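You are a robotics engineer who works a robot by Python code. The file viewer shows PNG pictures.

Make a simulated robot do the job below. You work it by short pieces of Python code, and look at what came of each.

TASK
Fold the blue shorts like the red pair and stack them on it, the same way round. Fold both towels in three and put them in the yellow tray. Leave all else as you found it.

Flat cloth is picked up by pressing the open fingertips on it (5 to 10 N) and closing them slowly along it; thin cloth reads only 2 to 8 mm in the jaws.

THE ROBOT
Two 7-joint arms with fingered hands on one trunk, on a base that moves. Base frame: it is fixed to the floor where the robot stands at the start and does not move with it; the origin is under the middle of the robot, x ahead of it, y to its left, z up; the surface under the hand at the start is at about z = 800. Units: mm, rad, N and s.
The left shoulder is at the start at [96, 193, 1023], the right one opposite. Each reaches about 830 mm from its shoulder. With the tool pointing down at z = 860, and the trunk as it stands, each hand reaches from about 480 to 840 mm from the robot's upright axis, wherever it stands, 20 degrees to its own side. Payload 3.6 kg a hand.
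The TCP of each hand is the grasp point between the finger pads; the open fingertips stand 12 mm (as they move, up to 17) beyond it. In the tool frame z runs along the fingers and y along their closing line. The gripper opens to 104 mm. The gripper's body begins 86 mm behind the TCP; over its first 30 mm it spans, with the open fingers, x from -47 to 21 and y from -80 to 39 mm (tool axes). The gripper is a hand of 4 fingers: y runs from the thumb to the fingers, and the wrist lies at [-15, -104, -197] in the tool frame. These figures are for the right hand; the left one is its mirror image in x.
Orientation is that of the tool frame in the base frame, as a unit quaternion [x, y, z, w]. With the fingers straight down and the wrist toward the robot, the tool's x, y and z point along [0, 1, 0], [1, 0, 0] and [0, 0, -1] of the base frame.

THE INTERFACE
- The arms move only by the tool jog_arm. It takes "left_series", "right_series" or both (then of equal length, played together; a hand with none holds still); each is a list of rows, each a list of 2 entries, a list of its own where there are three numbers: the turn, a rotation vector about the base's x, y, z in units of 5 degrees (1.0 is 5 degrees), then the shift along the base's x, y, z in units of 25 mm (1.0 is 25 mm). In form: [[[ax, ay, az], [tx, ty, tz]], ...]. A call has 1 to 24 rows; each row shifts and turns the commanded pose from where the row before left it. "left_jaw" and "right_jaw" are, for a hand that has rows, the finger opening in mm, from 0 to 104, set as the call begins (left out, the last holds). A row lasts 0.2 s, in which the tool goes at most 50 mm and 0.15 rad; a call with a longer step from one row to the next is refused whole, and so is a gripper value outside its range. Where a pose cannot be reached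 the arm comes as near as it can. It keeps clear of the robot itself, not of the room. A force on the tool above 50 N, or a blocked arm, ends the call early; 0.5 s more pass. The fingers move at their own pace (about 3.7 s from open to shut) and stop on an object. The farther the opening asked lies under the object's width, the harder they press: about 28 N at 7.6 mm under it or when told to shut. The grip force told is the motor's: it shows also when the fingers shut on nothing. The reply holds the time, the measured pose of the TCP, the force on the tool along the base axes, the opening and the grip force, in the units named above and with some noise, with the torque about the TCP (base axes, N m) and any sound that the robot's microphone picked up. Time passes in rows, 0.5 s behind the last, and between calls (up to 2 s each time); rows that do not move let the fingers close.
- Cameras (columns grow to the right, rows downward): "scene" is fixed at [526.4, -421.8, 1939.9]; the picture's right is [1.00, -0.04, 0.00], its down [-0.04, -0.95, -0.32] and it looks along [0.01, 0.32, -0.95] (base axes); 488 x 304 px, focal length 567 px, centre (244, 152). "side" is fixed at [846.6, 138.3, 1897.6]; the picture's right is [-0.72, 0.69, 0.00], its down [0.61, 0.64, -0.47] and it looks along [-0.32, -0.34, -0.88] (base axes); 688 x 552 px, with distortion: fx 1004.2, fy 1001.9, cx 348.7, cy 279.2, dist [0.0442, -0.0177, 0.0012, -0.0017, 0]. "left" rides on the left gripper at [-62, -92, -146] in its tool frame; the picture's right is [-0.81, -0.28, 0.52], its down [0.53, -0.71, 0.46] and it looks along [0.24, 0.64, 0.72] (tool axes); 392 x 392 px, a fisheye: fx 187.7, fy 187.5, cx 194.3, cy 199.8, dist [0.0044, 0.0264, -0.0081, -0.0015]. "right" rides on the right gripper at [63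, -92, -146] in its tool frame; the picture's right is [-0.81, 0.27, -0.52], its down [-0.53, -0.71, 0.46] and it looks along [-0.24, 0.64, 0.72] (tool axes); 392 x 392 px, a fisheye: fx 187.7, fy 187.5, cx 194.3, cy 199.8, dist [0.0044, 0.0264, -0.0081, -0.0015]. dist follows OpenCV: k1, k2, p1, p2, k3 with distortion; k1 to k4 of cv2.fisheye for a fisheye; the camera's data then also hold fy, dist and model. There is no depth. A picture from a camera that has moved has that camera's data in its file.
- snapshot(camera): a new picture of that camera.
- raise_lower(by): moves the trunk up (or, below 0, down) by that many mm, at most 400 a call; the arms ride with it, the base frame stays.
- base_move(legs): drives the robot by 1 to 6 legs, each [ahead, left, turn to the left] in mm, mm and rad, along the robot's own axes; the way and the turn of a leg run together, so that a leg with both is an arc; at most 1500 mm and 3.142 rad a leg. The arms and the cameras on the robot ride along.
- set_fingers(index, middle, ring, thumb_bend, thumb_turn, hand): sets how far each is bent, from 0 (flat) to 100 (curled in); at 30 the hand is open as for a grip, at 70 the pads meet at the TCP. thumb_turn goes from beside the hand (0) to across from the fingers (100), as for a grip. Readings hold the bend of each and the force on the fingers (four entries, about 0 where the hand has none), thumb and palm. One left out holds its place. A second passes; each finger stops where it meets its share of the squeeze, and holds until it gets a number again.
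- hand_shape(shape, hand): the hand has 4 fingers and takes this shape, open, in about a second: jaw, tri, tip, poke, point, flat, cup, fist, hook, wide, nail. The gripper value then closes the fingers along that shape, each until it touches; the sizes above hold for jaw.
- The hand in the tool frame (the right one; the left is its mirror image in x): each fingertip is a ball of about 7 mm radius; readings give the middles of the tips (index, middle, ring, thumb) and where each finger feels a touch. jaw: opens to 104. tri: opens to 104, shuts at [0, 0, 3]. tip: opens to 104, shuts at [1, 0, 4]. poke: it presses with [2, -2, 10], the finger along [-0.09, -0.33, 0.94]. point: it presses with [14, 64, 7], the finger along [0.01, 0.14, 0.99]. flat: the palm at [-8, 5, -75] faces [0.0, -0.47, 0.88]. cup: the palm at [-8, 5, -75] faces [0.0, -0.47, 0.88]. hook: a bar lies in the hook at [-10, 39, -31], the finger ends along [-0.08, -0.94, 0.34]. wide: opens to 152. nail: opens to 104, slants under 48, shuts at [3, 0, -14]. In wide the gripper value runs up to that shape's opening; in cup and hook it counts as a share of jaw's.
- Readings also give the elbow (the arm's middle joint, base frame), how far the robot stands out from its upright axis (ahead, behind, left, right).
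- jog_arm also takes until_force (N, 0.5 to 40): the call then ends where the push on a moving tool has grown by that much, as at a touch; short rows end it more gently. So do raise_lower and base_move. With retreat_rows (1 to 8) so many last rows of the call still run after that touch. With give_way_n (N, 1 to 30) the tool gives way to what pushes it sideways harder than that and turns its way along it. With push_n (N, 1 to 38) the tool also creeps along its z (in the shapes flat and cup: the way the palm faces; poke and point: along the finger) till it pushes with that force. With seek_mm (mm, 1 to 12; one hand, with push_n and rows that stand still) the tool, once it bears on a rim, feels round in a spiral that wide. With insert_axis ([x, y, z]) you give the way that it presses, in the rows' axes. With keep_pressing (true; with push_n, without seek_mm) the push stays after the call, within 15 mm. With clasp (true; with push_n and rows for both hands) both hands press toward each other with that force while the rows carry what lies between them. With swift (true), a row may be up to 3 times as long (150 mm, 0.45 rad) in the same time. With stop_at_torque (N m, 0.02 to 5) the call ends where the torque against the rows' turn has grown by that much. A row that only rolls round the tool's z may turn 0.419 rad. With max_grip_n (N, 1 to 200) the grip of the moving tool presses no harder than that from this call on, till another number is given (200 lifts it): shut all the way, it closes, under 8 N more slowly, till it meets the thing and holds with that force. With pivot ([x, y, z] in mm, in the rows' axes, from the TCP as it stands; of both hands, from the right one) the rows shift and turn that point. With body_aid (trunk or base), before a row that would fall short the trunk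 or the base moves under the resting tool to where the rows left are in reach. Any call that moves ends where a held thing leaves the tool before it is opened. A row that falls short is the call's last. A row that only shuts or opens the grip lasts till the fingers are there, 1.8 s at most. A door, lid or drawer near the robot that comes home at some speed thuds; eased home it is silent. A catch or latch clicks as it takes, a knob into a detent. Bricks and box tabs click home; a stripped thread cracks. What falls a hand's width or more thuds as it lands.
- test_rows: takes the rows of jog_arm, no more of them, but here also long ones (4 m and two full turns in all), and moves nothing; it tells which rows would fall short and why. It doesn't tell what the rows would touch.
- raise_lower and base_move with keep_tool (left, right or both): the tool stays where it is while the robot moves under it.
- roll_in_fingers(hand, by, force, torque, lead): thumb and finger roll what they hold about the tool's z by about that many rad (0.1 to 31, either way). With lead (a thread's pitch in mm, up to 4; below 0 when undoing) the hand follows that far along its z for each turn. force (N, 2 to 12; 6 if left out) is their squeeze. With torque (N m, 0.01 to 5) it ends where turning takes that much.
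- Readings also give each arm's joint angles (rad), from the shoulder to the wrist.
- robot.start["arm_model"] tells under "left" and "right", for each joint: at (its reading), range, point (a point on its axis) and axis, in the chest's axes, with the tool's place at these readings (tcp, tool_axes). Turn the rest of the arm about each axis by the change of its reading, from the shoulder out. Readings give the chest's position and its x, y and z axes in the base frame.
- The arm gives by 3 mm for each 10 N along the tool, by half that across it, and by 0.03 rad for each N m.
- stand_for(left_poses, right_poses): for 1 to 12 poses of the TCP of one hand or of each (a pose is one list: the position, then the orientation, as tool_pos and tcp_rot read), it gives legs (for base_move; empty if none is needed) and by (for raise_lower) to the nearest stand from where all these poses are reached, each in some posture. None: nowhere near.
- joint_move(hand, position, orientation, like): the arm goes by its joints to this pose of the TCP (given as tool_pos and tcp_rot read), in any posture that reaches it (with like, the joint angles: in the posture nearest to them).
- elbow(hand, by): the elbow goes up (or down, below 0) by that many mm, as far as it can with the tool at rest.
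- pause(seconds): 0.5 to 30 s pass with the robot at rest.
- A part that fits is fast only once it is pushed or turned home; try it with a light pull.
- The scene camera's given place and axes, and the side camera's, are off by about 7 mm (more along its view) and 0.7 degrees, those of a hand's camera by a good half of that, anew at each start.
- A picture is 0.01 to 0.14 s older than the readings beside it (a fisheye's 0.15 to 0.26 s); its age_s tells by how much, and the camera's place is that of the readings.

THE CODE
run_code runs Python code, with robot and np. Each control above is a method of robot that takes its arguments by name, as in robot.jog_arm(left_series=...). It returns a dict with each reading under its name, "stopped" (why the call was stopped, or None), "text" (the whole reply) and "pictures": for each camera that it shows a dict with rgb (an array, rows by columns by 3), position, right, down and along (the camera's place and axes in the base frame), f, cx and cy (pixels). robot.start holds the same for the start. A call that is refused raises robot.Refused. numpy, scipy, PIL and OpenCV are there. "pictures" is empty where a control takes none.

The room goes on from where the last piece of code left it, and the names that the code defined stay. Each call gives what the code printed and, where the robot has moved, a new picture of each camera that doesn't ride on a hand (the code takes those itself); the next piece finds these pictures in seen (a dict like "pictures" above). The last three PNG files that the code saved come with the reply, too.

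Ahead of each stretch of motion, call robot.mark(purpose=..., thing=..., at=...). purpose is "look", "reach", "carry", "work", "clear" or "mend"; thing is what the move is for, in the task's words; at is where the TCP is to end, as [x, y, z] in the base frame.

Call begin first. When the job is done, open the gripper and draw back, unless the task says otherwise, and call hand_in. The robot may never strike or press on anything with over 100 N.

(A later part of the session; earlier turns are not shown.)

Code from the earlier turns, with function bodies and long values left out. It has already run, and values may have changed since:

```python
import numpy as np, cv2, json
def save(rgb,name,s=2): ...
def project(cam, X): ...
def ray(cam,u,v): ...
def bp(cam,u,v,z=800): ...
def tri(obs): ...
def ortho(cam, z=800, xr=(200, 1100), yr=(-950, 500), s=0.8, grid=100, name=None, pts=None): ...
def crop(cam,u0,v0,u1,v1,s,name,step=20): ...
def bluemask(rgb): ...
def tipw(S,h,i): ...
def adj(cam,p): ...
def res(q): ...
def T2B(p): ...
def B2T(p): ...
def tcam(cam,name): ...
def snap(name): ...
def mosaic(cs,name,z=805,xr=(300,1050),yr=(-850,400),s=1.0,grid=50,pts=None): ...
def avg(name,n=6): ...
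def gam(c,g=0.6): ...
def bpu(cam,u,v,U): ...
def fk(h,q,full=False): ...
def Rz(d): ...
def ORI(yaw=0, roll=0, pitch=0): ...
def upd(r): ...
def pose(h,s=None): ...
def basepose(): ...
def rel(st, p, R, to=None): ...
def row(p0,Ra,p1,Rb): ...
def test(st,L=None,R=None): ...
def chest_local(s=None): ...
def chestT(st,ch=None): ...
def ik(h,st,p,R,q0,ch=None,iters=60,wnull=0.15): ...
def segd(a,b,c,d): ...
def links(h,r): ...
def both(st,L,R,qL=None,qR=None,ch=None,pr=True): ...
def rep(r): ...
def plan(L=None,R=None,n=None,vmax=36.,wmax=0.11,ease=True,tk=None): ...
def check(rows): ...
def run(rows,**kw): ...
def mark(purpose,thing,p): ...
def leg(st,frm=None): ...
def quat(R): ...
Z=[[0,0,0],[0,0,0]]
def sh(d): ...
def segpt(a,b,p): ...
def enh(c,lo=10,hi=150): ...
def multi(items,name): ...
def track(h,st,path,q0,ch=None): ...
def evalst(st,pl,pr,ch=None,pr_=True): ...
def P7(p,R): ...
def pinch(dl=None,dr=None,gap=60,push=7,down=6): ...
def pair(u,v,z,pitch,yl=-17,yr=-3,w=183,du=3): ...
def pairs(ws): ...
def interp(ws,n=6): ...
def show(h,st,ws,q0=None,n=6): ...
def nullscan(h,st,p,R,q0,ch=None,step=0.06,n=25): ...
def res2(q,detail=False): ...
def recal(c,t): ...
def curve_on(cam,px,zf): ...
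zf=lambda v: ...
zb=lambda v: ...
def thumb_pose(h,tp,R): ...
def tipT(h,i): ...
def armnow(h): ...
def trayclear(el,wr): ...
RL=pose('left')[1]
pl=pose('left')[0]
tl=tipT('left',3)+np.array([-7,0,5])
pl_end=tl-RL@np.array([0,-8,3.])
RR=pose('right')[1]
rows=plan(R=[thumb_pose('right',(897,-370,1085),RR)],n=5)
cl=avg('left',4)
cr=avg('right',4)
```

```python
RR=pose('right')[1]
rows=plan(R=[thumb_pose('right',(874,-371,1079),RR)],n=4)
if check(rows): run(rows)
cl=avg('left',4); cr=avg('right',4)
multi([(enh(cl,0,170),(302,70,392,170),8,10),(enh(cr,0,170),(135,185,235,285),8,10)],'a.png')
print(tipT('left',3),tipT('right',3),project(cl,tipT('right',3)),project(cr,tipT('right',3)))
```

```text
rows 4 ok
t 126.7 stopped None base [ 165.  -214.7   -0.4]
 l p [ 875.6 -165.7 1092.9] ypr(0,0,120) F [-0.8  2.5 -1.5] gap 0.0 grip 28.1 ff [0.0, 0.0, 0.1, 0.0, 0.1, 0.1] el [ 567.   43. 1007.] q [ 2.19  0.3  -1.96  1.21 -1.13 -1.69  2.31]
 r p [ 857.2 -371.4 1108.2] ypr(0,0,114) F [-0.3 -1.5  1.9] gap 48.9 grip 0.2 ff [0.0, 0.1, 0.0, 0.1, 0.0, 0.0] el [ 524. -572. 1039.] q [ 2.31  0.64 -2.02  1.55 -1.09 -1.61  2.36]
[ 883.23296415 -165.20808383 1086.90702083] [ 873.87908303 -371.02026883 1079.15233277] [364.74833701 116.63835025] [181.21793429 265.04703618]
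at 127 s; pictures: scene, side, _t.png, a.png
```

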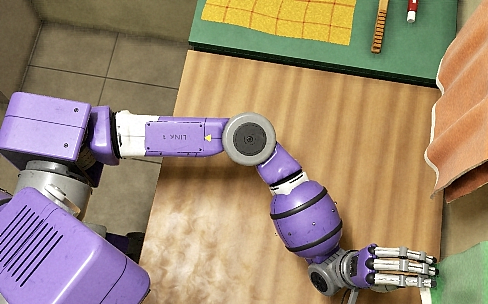

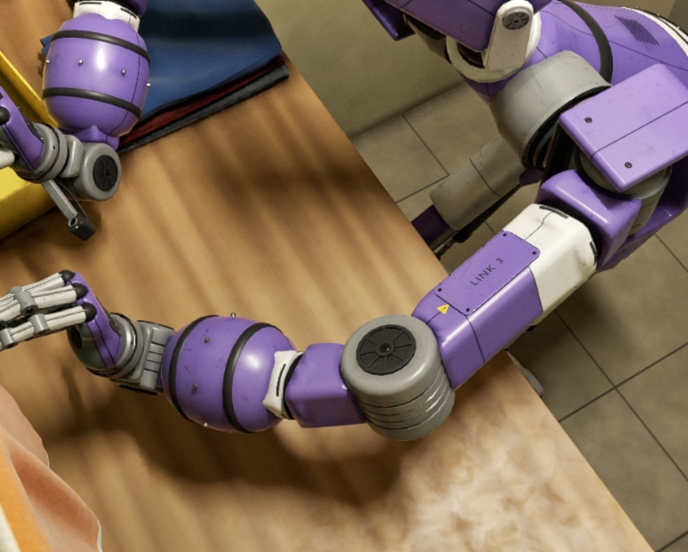

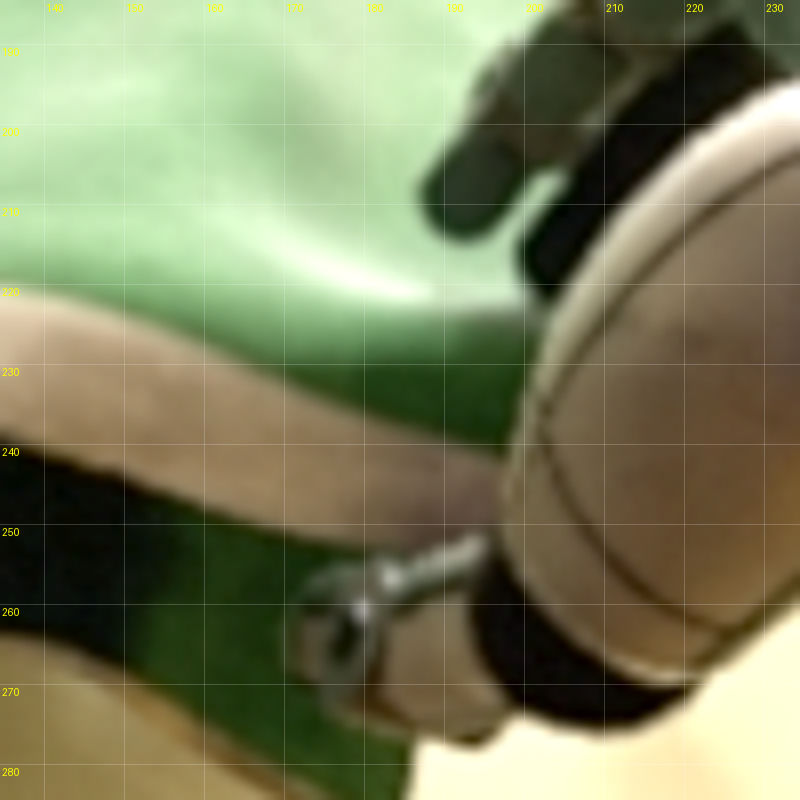

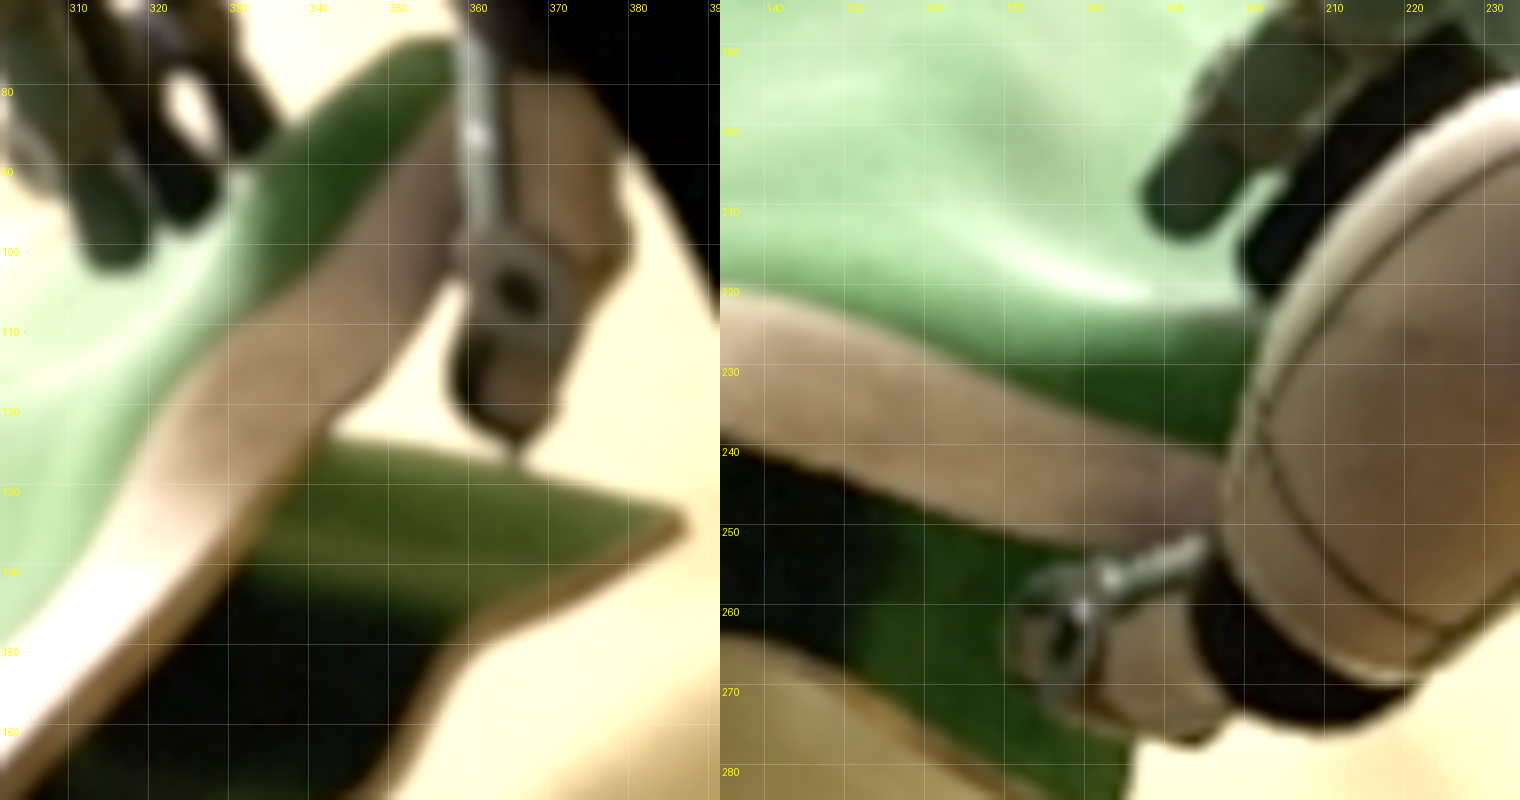

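```python
RR=pose('right')[1]; pr=pose('right')[0]
pr_end=np.array([870,-371,1076.])-RR@np.array([0,-8,3.])
d=(pr_end-pr); rs=[sh(d/9+np.array([0,0,-2.5]))]*3+[sh(d/9)]*3+[sh(d/9+np.array([0,0,2.5]))]*3+[Z]*2
run(dict(right_series=rs),right_jaw=0)
cl=avg('left',4); cr=avg('right',4)
multi([(enh(cl,0,170),(292,60,392,170),7,10),(enh(cr,0,170),(135,175,235,275),7,10)],'a.png')
multi([(cl,(0,0,392,392),2,50),(cr,(0,0,392,392),2,50)],'hands.png')
```

```text
t 129.5 stopped None base [ 165.  -214.7   -0.4]
 l p [ 875.6 -165.6 1092.8] ypr(0,0,120) F [-0.9  2.7 -1.5] gap 0.0 grip 28.6 ff [0.1, 0.0, 0.1, 0.0, 0.0, 0.0] el [ 567.   43. 1007.] q [ 2.19  0.3  -1.96  1.21 -1.13 -1.68  2.31]
 r p [ 864.1 -371.2 1082.6] ypr(-0,0,114) F [-0.4 -1.5  2.3] gap 0.0 grip 28.4 ff [0.0, 0.1, 0.0, 0.1, 0.0, 0.0] el [ 530. -562. 1026.] q [ 2.27  0.6  -2.04  1.48 -1.1  -1.65  2.4 ]
at 130 s; pictures: scene, side, a.png, _t.png, hands.png
```

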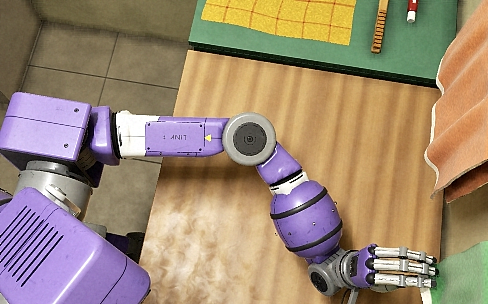

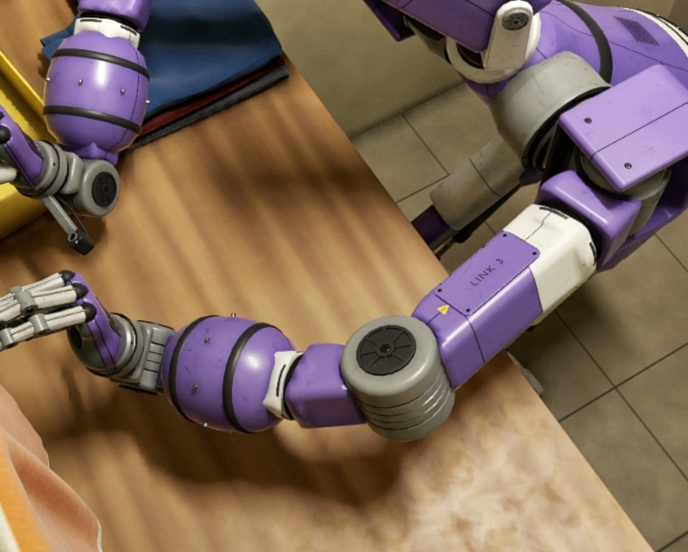

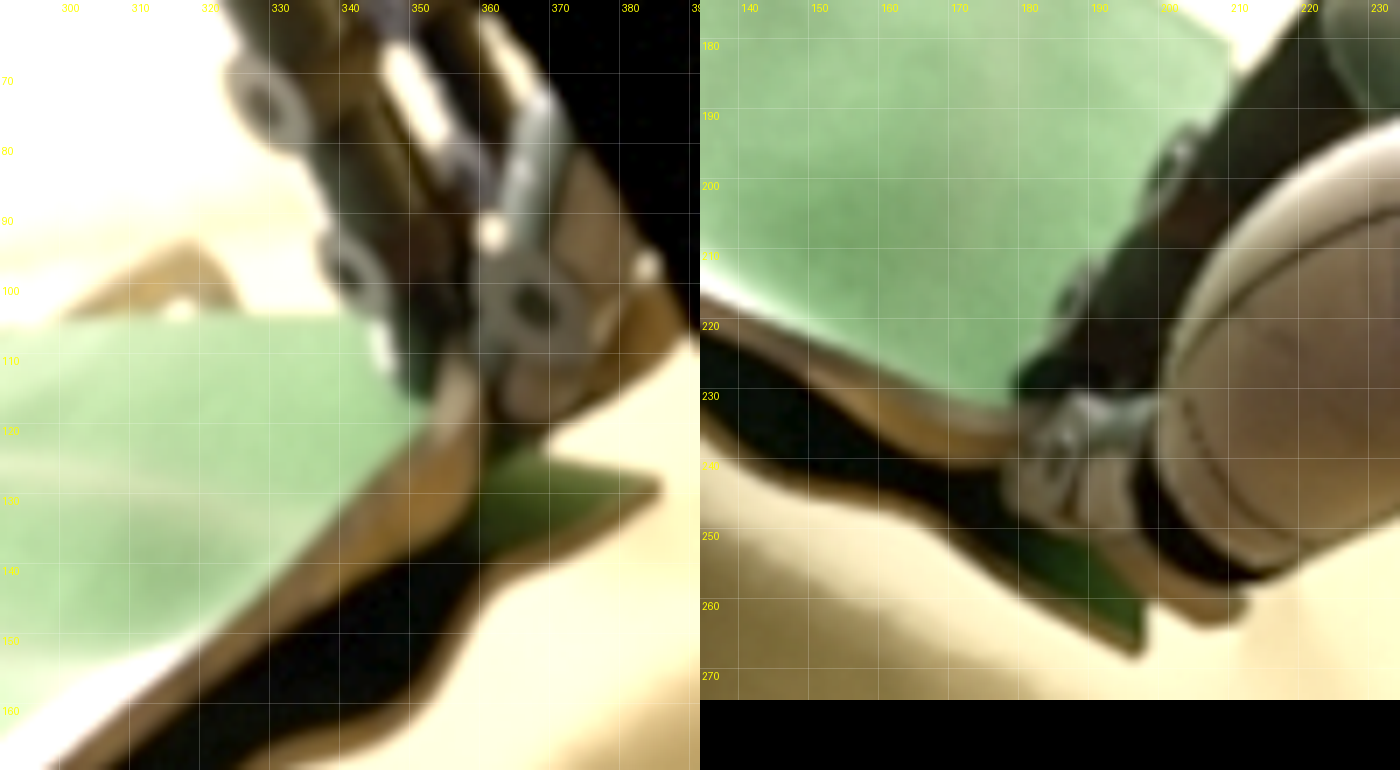

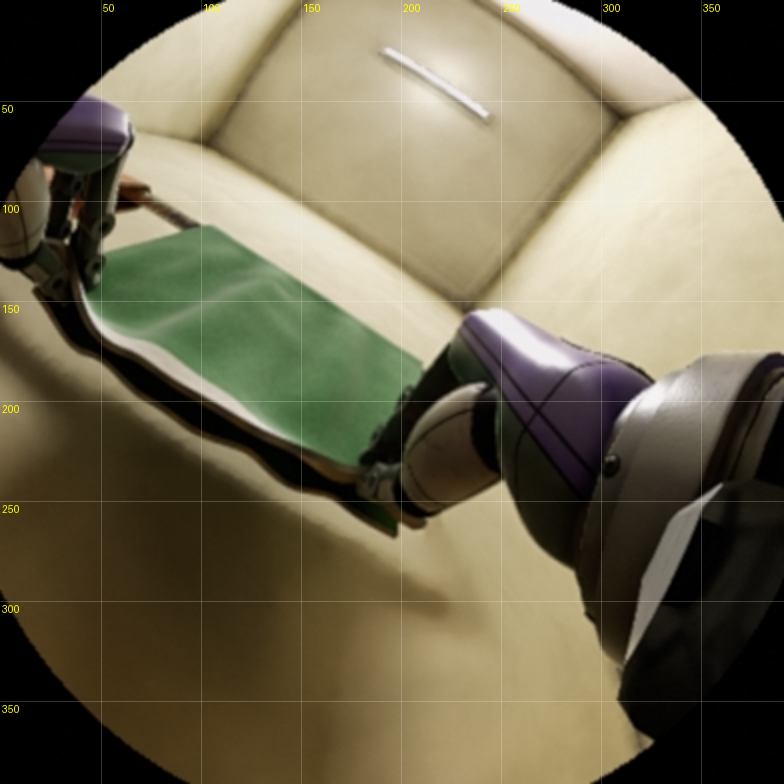

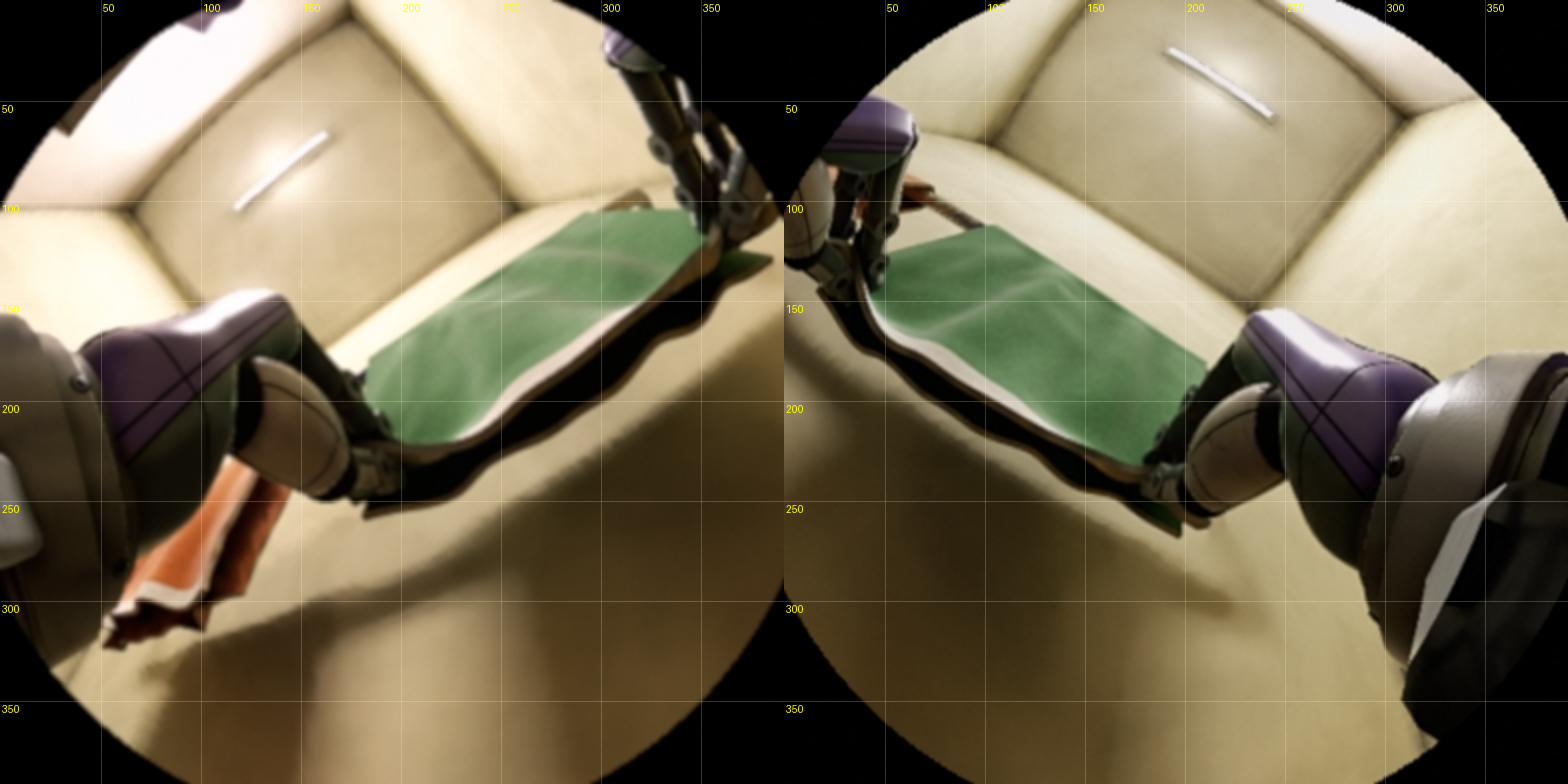

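```python
st=(20,-214,-0.4)
def hp(u,v,z,pitch,w=206,dz=0,du=0,yl=0,yr=0):
    return ((u-du/2,v+w/2,z+dz/2),ORI(yl,0,pitch)),((u+du/2,v-w/2,z-dz/2),ORI(yr,0,pitch))
def hps(ws,**kw):
    ps=[hp(*w,**kw) for w in ws]; return dict(L=[p[0] for p in ps],R=[p[1] for p in ps])
W=hps([(640,-265,1085,95),(570,-262,1085,70),(600,-258,1200,60),(670,-255,1300,55),(680,-255,1267,55),(842,-255,1105,55),(680,-255,950,40),(518,-255,825,25)])
print(test(st,W['L'],W['R']))
```

```text
right hand would fall short: row 2, 8 (row 2: joint 4 at its end (1 is at the shoulder); short by 5.0 mm and 0.017 rad; the last pose is in reach with the trunk moved by 50.0 mm; with body_aid the robot looks for a place from which the rows are in reach)
left fingertips at the last pose, as now bent (base frame): [[617.0, -300.0, 823.0], [622.0, -283.0, 822.0], [620.0, -266.0, 824.0], [608.0, -291.0, 818.0]]
right fingertips at the last pose, as now bent (base frame): [[573.0, -487.0, 822.0], [570.0, -503.0, 822.0], [564.0, -519.0, 825.0], [564.0, -491.0, 819.0]]
at 130 s; pictures: scene, side
```

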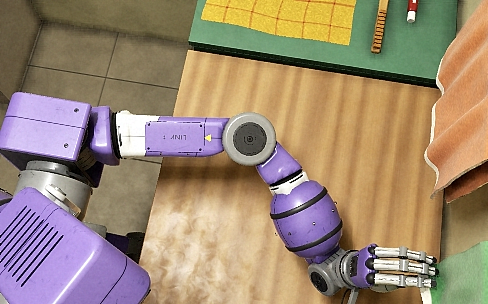

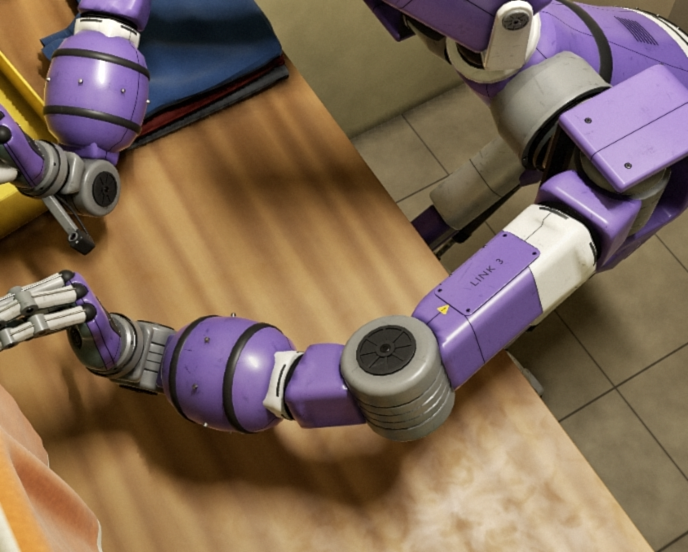

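```python
for st in [(0,-214,-0.4),(-15,-214,-0.4)]:
    W=hps([(640,-265,1085,95),(560,-262,1085,70),(600,-258,1200,60),(670,-255,1300,55),(680,-255,1267,55),(842,-255,1105,55),(680,-255,950,40),(518,-255,825,30)])
    print(st,test(st,W['L'],W['R']).split('\n')[0])
    for h,k in (('left','L'),('right','R')):
        p0=rel(basepose(),*pose(h),to=st)
        show(h,st,[p0]+W[k])
```

```text
(0, -214, -0.4) every row is in reach
  l [ 640. -162. 1085.] err 0 [ 1.71  0.54 -1.17  1.96 -1.05 -1.19  1.55] m 0.55 j4 el [349. 115. 898.] wr [ 453. -147.  964.]
  l [ 560. -159. 1085.] err 0 [ 1.57  0.36 -0.8   2.39 -0.46 -1.49  0.8 ] m 0.12 j4 el [347.  70. 860.] wr [ 339. -144. 1054.]
  l [ 600. -155. 1200.] err 0 [ 1.91  0.1  -0.49  2.07 -0.12 -1.65  0.48] m 0.36 j6 el [401.  -3. 955.] wr [ 377. -140. 1208.]
  l [ 670. -152. 1300.] err 0 [ 2.31  0.13 -0.55  1.49  0.14 -1.48  0.54] m 0.52 j6 el [ 403.    5. 1080.] wr [ 449. -137. 1328.]
  l [ 680. -152. 1267.] err 0 [ 2.25  0.2  -0.64  1.56  0.17 -1.45  0.63] m 0.56 j6 el [ 404.   24. 1061.] wr [ 459. -137. 1295.]
  l [ 842. -152. 1105.] err 0 [ 2.06  0.14 -0.78  1.05 -0.05 -0.82  0.82] m 0.55 j2 el [407.   3. 997.] wr [ 621. -137. 1133.]
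  l [ 680. -152.  950.] err 0 [ 1.65  0.4  -0.83  1.91  0.01 -1.39  0.9 ] m 0.61 j4 el [357.  82. 884.] wr [ 473. -137. 1034.]
  l [ 518. -152.  825.] err 0 [ 1.17  0.44 -0.86  2.4  -0.23 -1.67  0.9 ] m 0.11 j4 el [260.  93. 782.] wr [ 329. -137.  944.]
   worst err 0, min|q6| 0.82
  r [ 640. -368. 1085.] err 0 [ 1.75  0.86 -1.21  2.04 -1.02 -1.13  1.8 ] m 0.47 j4 el [ 297. -625.  933.] wr [ 453. -383.  964.]
  r [ 560. -365. 1085.] err 0 [ 1.77  0.95 -0.95  2.49 -0.2  -1.38  1.26] m 0.02 j4 el [ 282. -645.  954.] wr [ 339. -380. 1054.]
  r [ 600. -361. 1200.] err 0 [ 2.18  0.75 -0.83  2.14  0.35 -1.45  0.98] m 0.37 j4 el [ 335. -604. 1035.] wr [ 377. -376. 1208.]
  r [ 670. -358. 1300.] err 0 [ 2.38  0.46 -0.71  1.56  0.45 -1.37  0.63] m 0.59 j1 el [ 374. -527. 1094.] wr [ 449. -373. 1328.]
  r [ 680. -358. 1267.] err 0 [ 2.25  0.44 -0.64  1.62  0.36 -1.37  0.61] m 0.64 j6 el [ 382. -523. 1059.] wr [ 459. -373. 1295.]
  r [ 842. -358. 1105.] err 0 [ 2.01  0.3  -0.7   1.13  0.11 -0.75  0.67] m 0.70 j2 el [ 396. -480.  985.] wr [ 621. -373. 1133.]
  r [ 680. -358.  950.] err 0 [ 1.57  0.6  -0.69  1.97  0.15 -1.27  0.83] m 0.54 j4 el [ 321. -566.  881.] wr [ 473. -373. 1034.]
  r [ 518. -358.  825.] err 0 [ 1.17  0.83 -0.78  2.48  0.   -1.48  1.07] m 0.03 j4 el [ 224. -622.  839.] wr [ 329. -373.  944.]
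   worst err 0, min|q6| 0.75
(-15, -214, -0.4) every row is in reach
  l [ 640. -162. 1085.] err 0 [ 1.73  0.52 -1.17  1.9  -1.06 -1.17  1.59] m 0.62 j4 el [338. 111. 902.] wr [ 453. -147.  964.]
  l [ 560. -159. 1085.] err 0 [ 1.61  0.4  -0.83  2.34 -0.44 -1.47  0.87] m 0.17 j4 el [336.  81. 872.] wr [ 339. -144. 1054.]
  l [ 600. -155. 1200.] err 0 [ 1.93  0.16 -0.54  2.02 -0.08 -1.6   0.55] m 0.41 j6 el [386.  14. 963.] wr [ 377. -140. 1208.]
  l [ 670. -152. 1300.] err 0 [ 2.32  0.14 -0.57  1.43  0.15 -1.43  0.55] m 0.54 j2 el [ 387.    5. 1083.] wr [ 449. -137. 1328.]
  l [ 680. -152. 1267.] err 0 [ 2.26  0.19 -0.63  1.5   0.16 -1.4   0.61] m 0.59 j2 el [ 389.   20. 1061.] wr [ 459. -137. 1295.]
  l [ 842. -152. 1105.] err 0 [ 2.09  0.11 -0.78  0.93 -0.05 -0.75  0.82] m 0.51 j2 el [ 394.   -8. 1008.] wr [ 621. -137. 1133.]
  l [ 680. -152.  950.] err 0 [ 1.67  0.39 -0.84  1.84  0.01 -1.35  0.9 ] m 0.66 j6 el [346.  78. 888.] wr [ 473. -137. 1034.]
  l [ 518. -152.  825.] err 0 [ 1.23  0.47 -0.88  2.35 -0.18 -1.64  0.95] m 0.16 j4 el [258. 101. 795.] wr [ 329. -137.  944.]
   worst err 0, min|q6| 0.75
  r [ 640. -368. 1085.] err 0 [ 1.76  0.84 -1.21  1.98 -1.02 -1.11  1.82] m 0.54 j4 el [ 289. -620.  933.] wr [ 453. -383.  964.]
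  r [ 560. -365. 1085.] err 0 [ 1.79  0.94 -0.97  2.44 -0.21 -1.34  1.27] m 0.08 j4 el [ 271. -643.  955.] wr [ 339. -380. 1054.]
  r [ 600. -361. 1200.] err 0 [ 2.17  0.74 -0.83  2.09  0.34 -1.41  0.96] m 0.42 j4 el [ 324. -600. 1032.] wr [ 377. -376. 1208.]
  r [ 670. -358. 1300.] err 0 [ 2.37  0.43 -0.7   1.5   0.42 -1.33  0.61] m 0.59 j1 el [ 362. -519. 1093.] wr [ 449. -373. 1328.]
  r [ 680. -358. 1267.] err 0 [ 2.24  0.4  -0.61  1.56  0.34 -1.33  0.57] m 0.68 j6 el [ 371. -513. 1057.] wr [ 459. -373. 1295.]
  r [ 842. -358. 1105.] err 0 [ 2.04  0.25 -0.68  1.01  0.1  -0.69  0.64] m 0.65 j2 el [ 385. -466.  993.] wr [ 621. -373. 1133.]
  r [ 680. -358.  950.] err 0 [ 1.57  0.56 -0.67  1.91  0.14 -1.23  0.79] m 0.61 j4 el [ 312. -556.  878.] wr [ 473. -373. 1034.]
  r [ 518. -358.  825.] err 0 [ 1.16  0.79 -0.74  2.43  0.01 -1.45  1.02] m 0.08 j4 el [ 213. -613.  832.] wr [ 329. -373.  944.]
   worst err 0, min|q6| 0.69
at 130 s; pictures: scene, side
```

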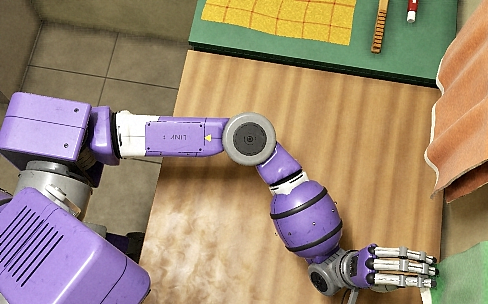

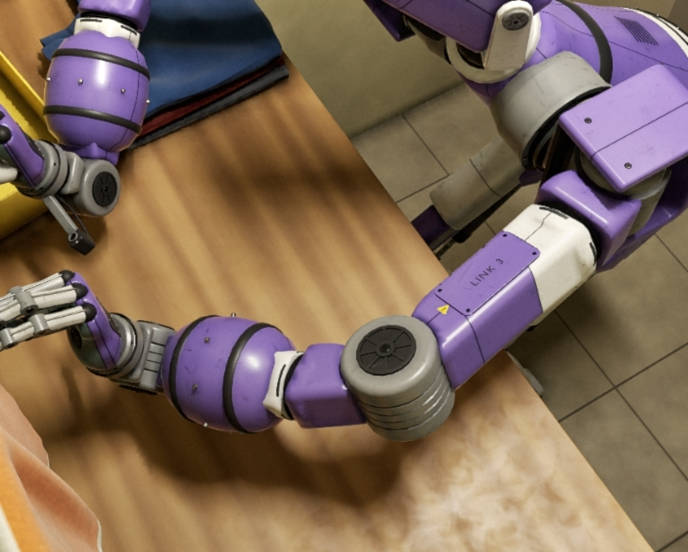

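```python
mark('carry','green towel',(690,-370,1083))
rep(robot.base_move(legs=[[-177,0,0]]))
cl=snap('left'); cr=snap('right')
multi([(cl,(0,0,392,392),2,50),(cr,(0,0,392,392),2,50)],'hands.png')
```

```text
t 132.2 stopped None base [ -15.6 -210.7   -0.5]
 l p [ 696.5 -166.8 1093. ] ypr(-0,0,120) F [-1.2  2.4 -1.9] gap 0.0 grip 27.7 ff [0.1, 0.1, 0.0, 0.1, 0.0, 0.0] el [ 389.   43. 1007.] q [ 2.19  0.3  -1.96  1.21 -1.13 -1.68  2.31]
 r p [ 683.7 -372.1 1082.9] ypr(-0,0,114) F [-0.3 -1.7  2. ] gap 0.0 grip 28.1 ff [0.0, 0.1, 0.1, 0.1, 0.0, 0.0] el [ 350. -563. 1026.] q [ 2.27  0.6  -2.04  1.48 -1.11 -1.65  2.4 ]
at 132 s; pictures: scene, side, _t.png, hands.png
```

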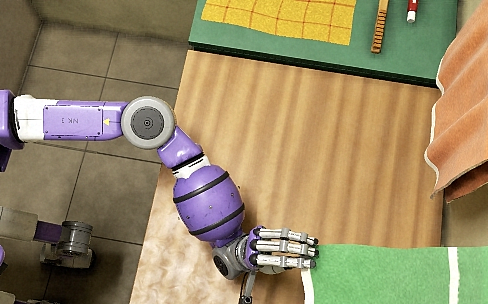

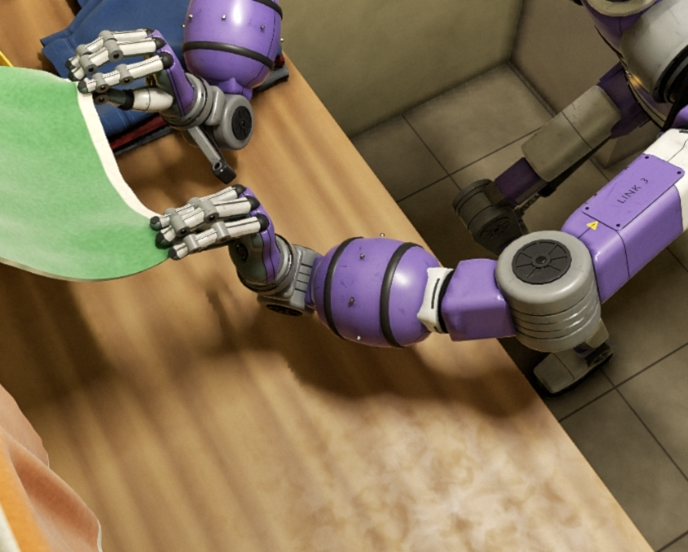

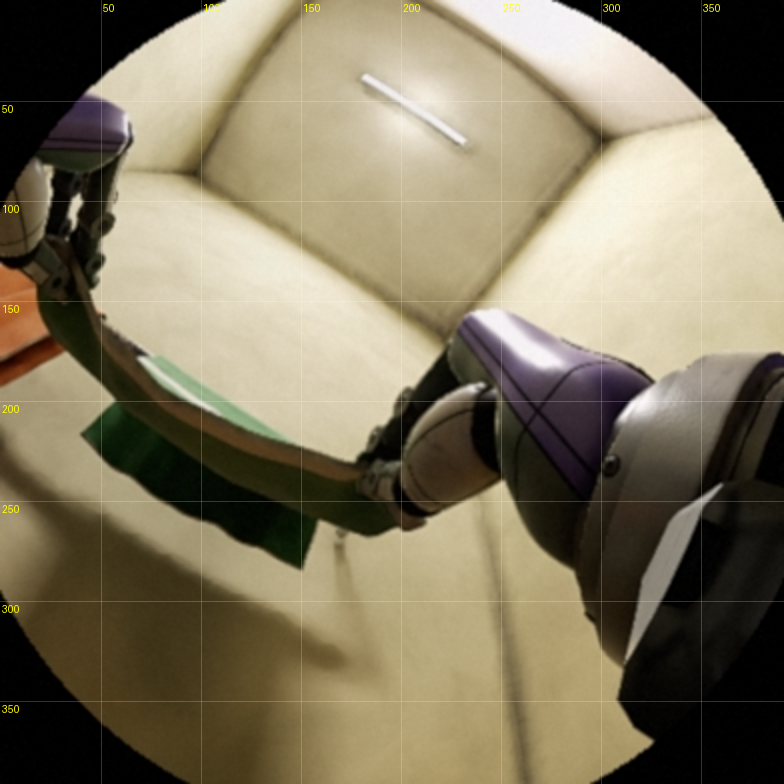

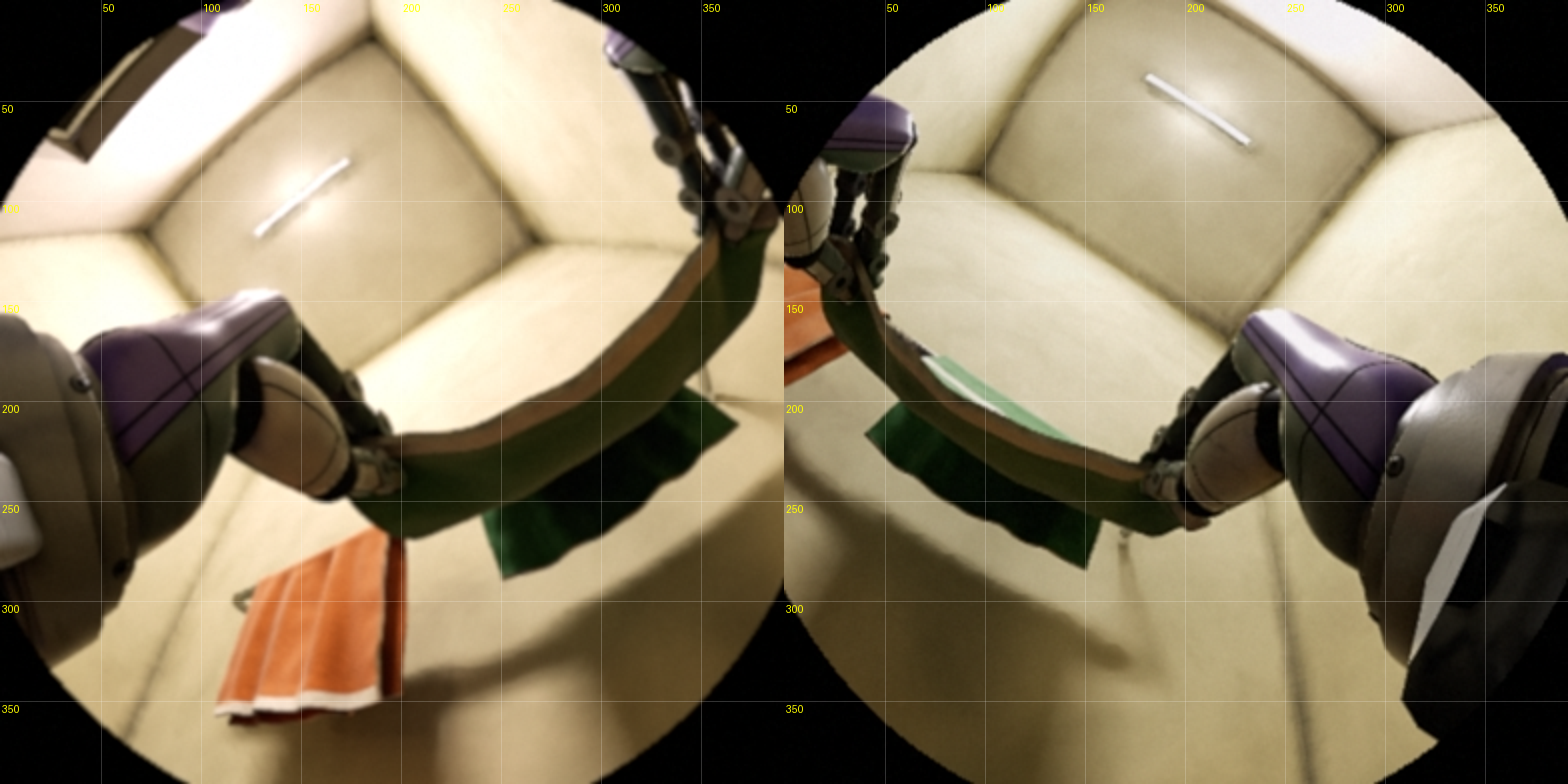

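```python
print(tri([(cl,251,289),(cr,40,217)]),tri([(cl,368,211),(cr,150,284)]))
W=hps([(630,-266,1075,95),(555,-263,1065,68)],du=0)
rows=plan(**W,vmax=22)
if check(rows): run(rows)
cl=snap('left'); cr=snap('right')
multi([(cl,(0,0,392,392),2,50),(cr,(0,0,392,392),2,50)],'hands.png')
```

```text
(array([ 904.6, -149.3, 1162. ]), array([0.4, 0.4])) (array([ 898.1, -413. , 1159.1]), array([0.1, 0.1]))
rows 11 ok
t 135.6 stopped None base [ -16.2 -210.6   -0.5]
 l p [ 554.1 -159.8 1065.1] ypr(0,0,68) F [-0.2  1.6 -2.2] gap 0.0 grip 27.7 ff [0.0, 0.0, 0.0, 0.1, 0.1, 0.1] el [ 346.  143. 1069.] q [ 2.38  0.65 -1.68  2.37 -0.16 -1.74  1.63]
 r p [ 555.  -366.  1065.1] ypr(0,-0,68) F [ 1.4 -1.6  1.2] gap 0.0 grip 28.2 ff [0.0, 0.0, 0.0, 0.1, 0.0, 0.1] el [ 254. -656. 1091.] q [ 2.61  1.01 -1.95  2.46 -0.18 -1.45  1.79]
at 136 s; pictures: scene, side, _t.png, hands.png
```

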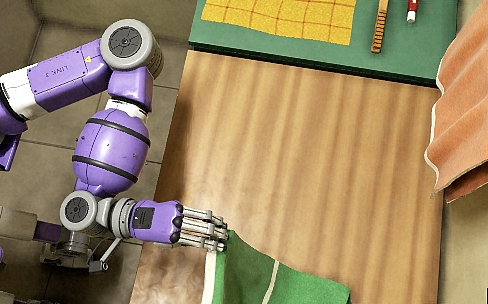

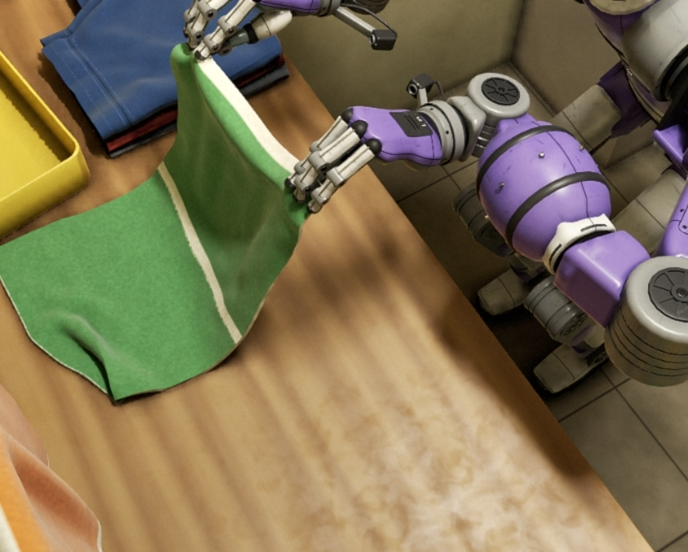

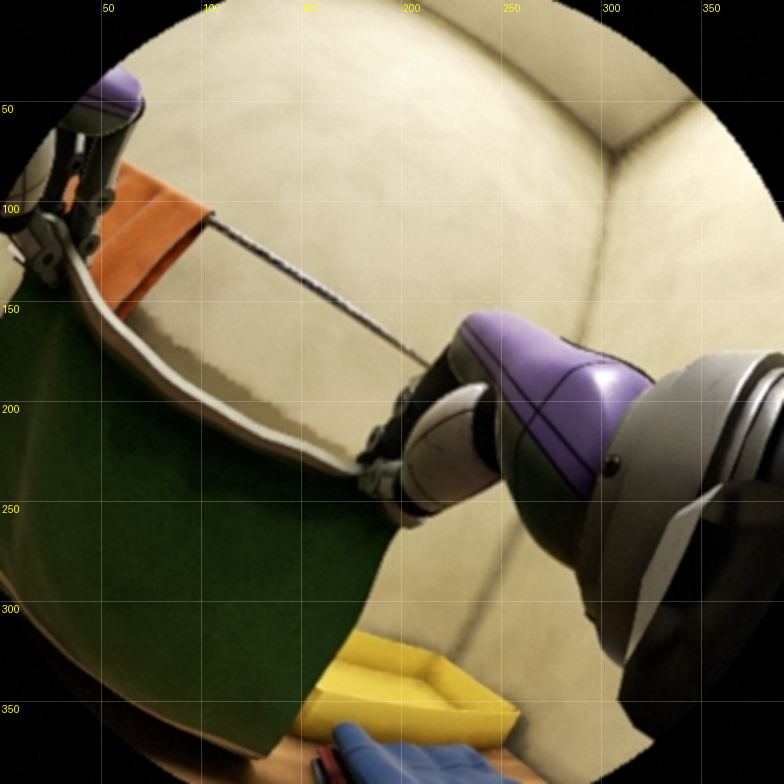

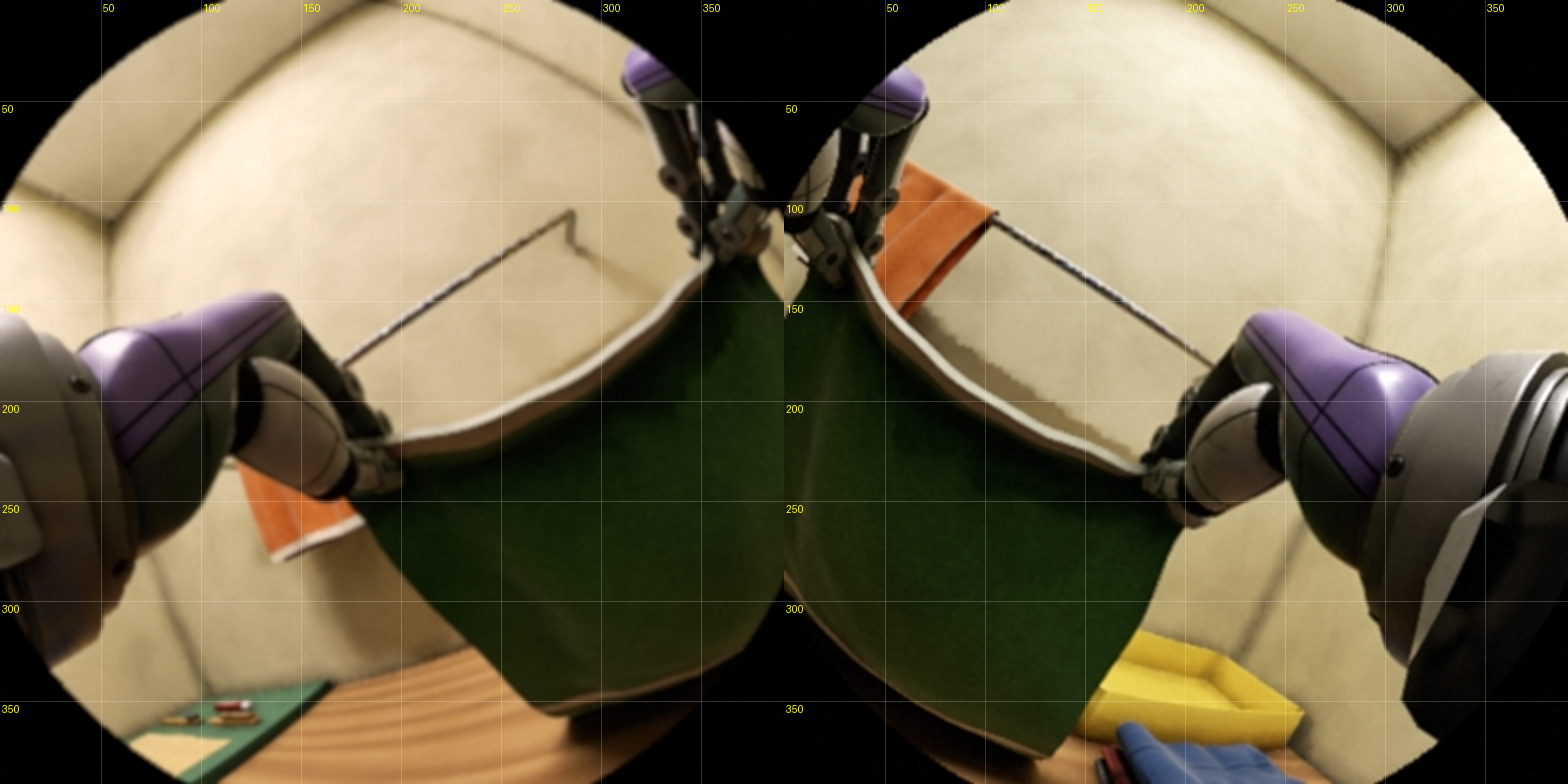

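```python
cs=avg('side',4); cc=avg('scene',4)
crop(cs,0,20,340,430,3,'a.png',20)
mosaic([cs],'m.png',z=805,xr=(450,950),yr=(-520,-20),s=2)
```

```text
at 137 s; pictures: a.png, m.png
```

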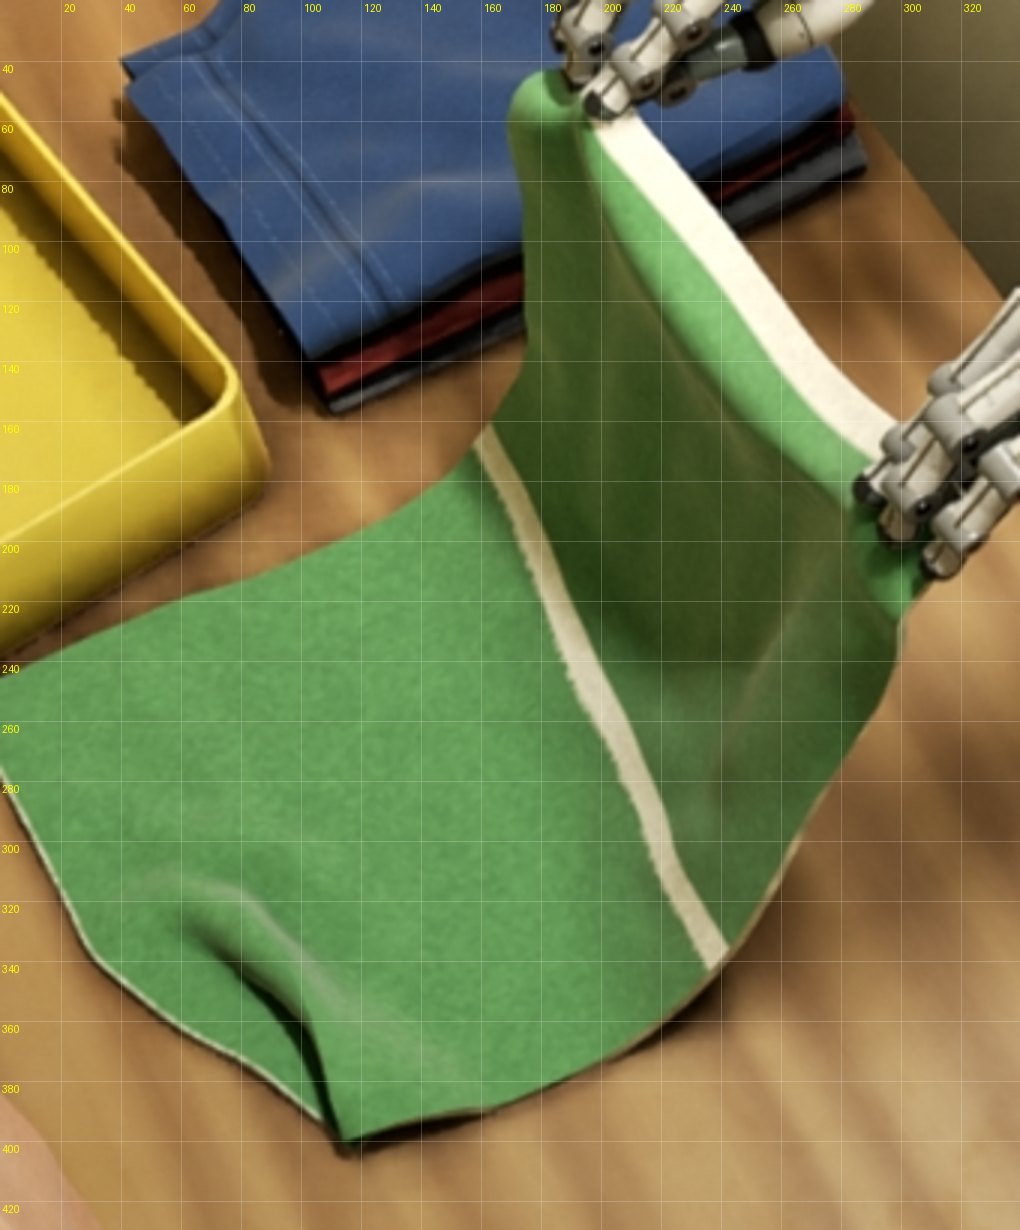

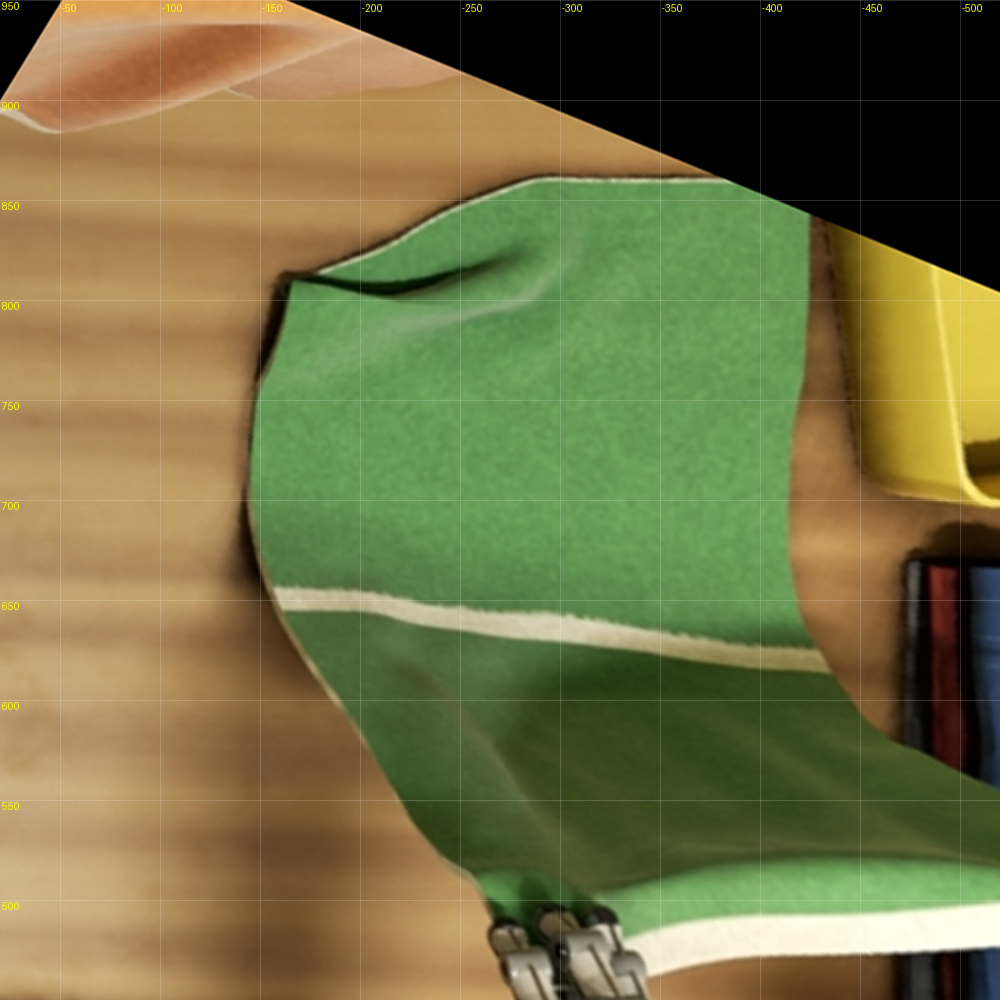

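```python
mark('work','green towel',(660,-355,1305))
W=hps([(610,-256,1190,58),(660,-250,1305,50)])
rows=plan(**W,vmax=26)
if check(rows): run(rows)
cs=avg('side',4); cc=avg('scene',4); cl=snap('left'); cr=snap('right')
multi([(cl,(0,0,392,392),2,50),(cr,(0,0,392,392),2,50)],'hands.png')
```

```text
rows 13 ok
t 140.3 stopped None base [ -16.1 -210.7   -0.5]
 l p [ 660.2 -147.5 1304.5] ypr(-0,-0,50) F [-0.4  1.  -1.7] gap 0.0 grip 27.9 ff [0.0, 0.0, 0.0, 0.0, 0.0, 0.0] el [ 339.   75. 1176.] q [ 2.72  0.4  -1.19  1.38  0.68 -1.32  0.92]
 r p [ 659.9 -352.4 1304.2] ypr(-0,-0,50) F [ 1.1 -1.5  0.4] gap 0.0 grip 28.5 ff [0.1, 0.0, 0.0, 0.0, 0.1, 0.0] el [ 317. -550. 1164.] q [ 2.7   0.56 -1.18  1.44  0.76 -1.24  0.83]
at 140 s; pictures: scene, side, _t.png, hands.png
```

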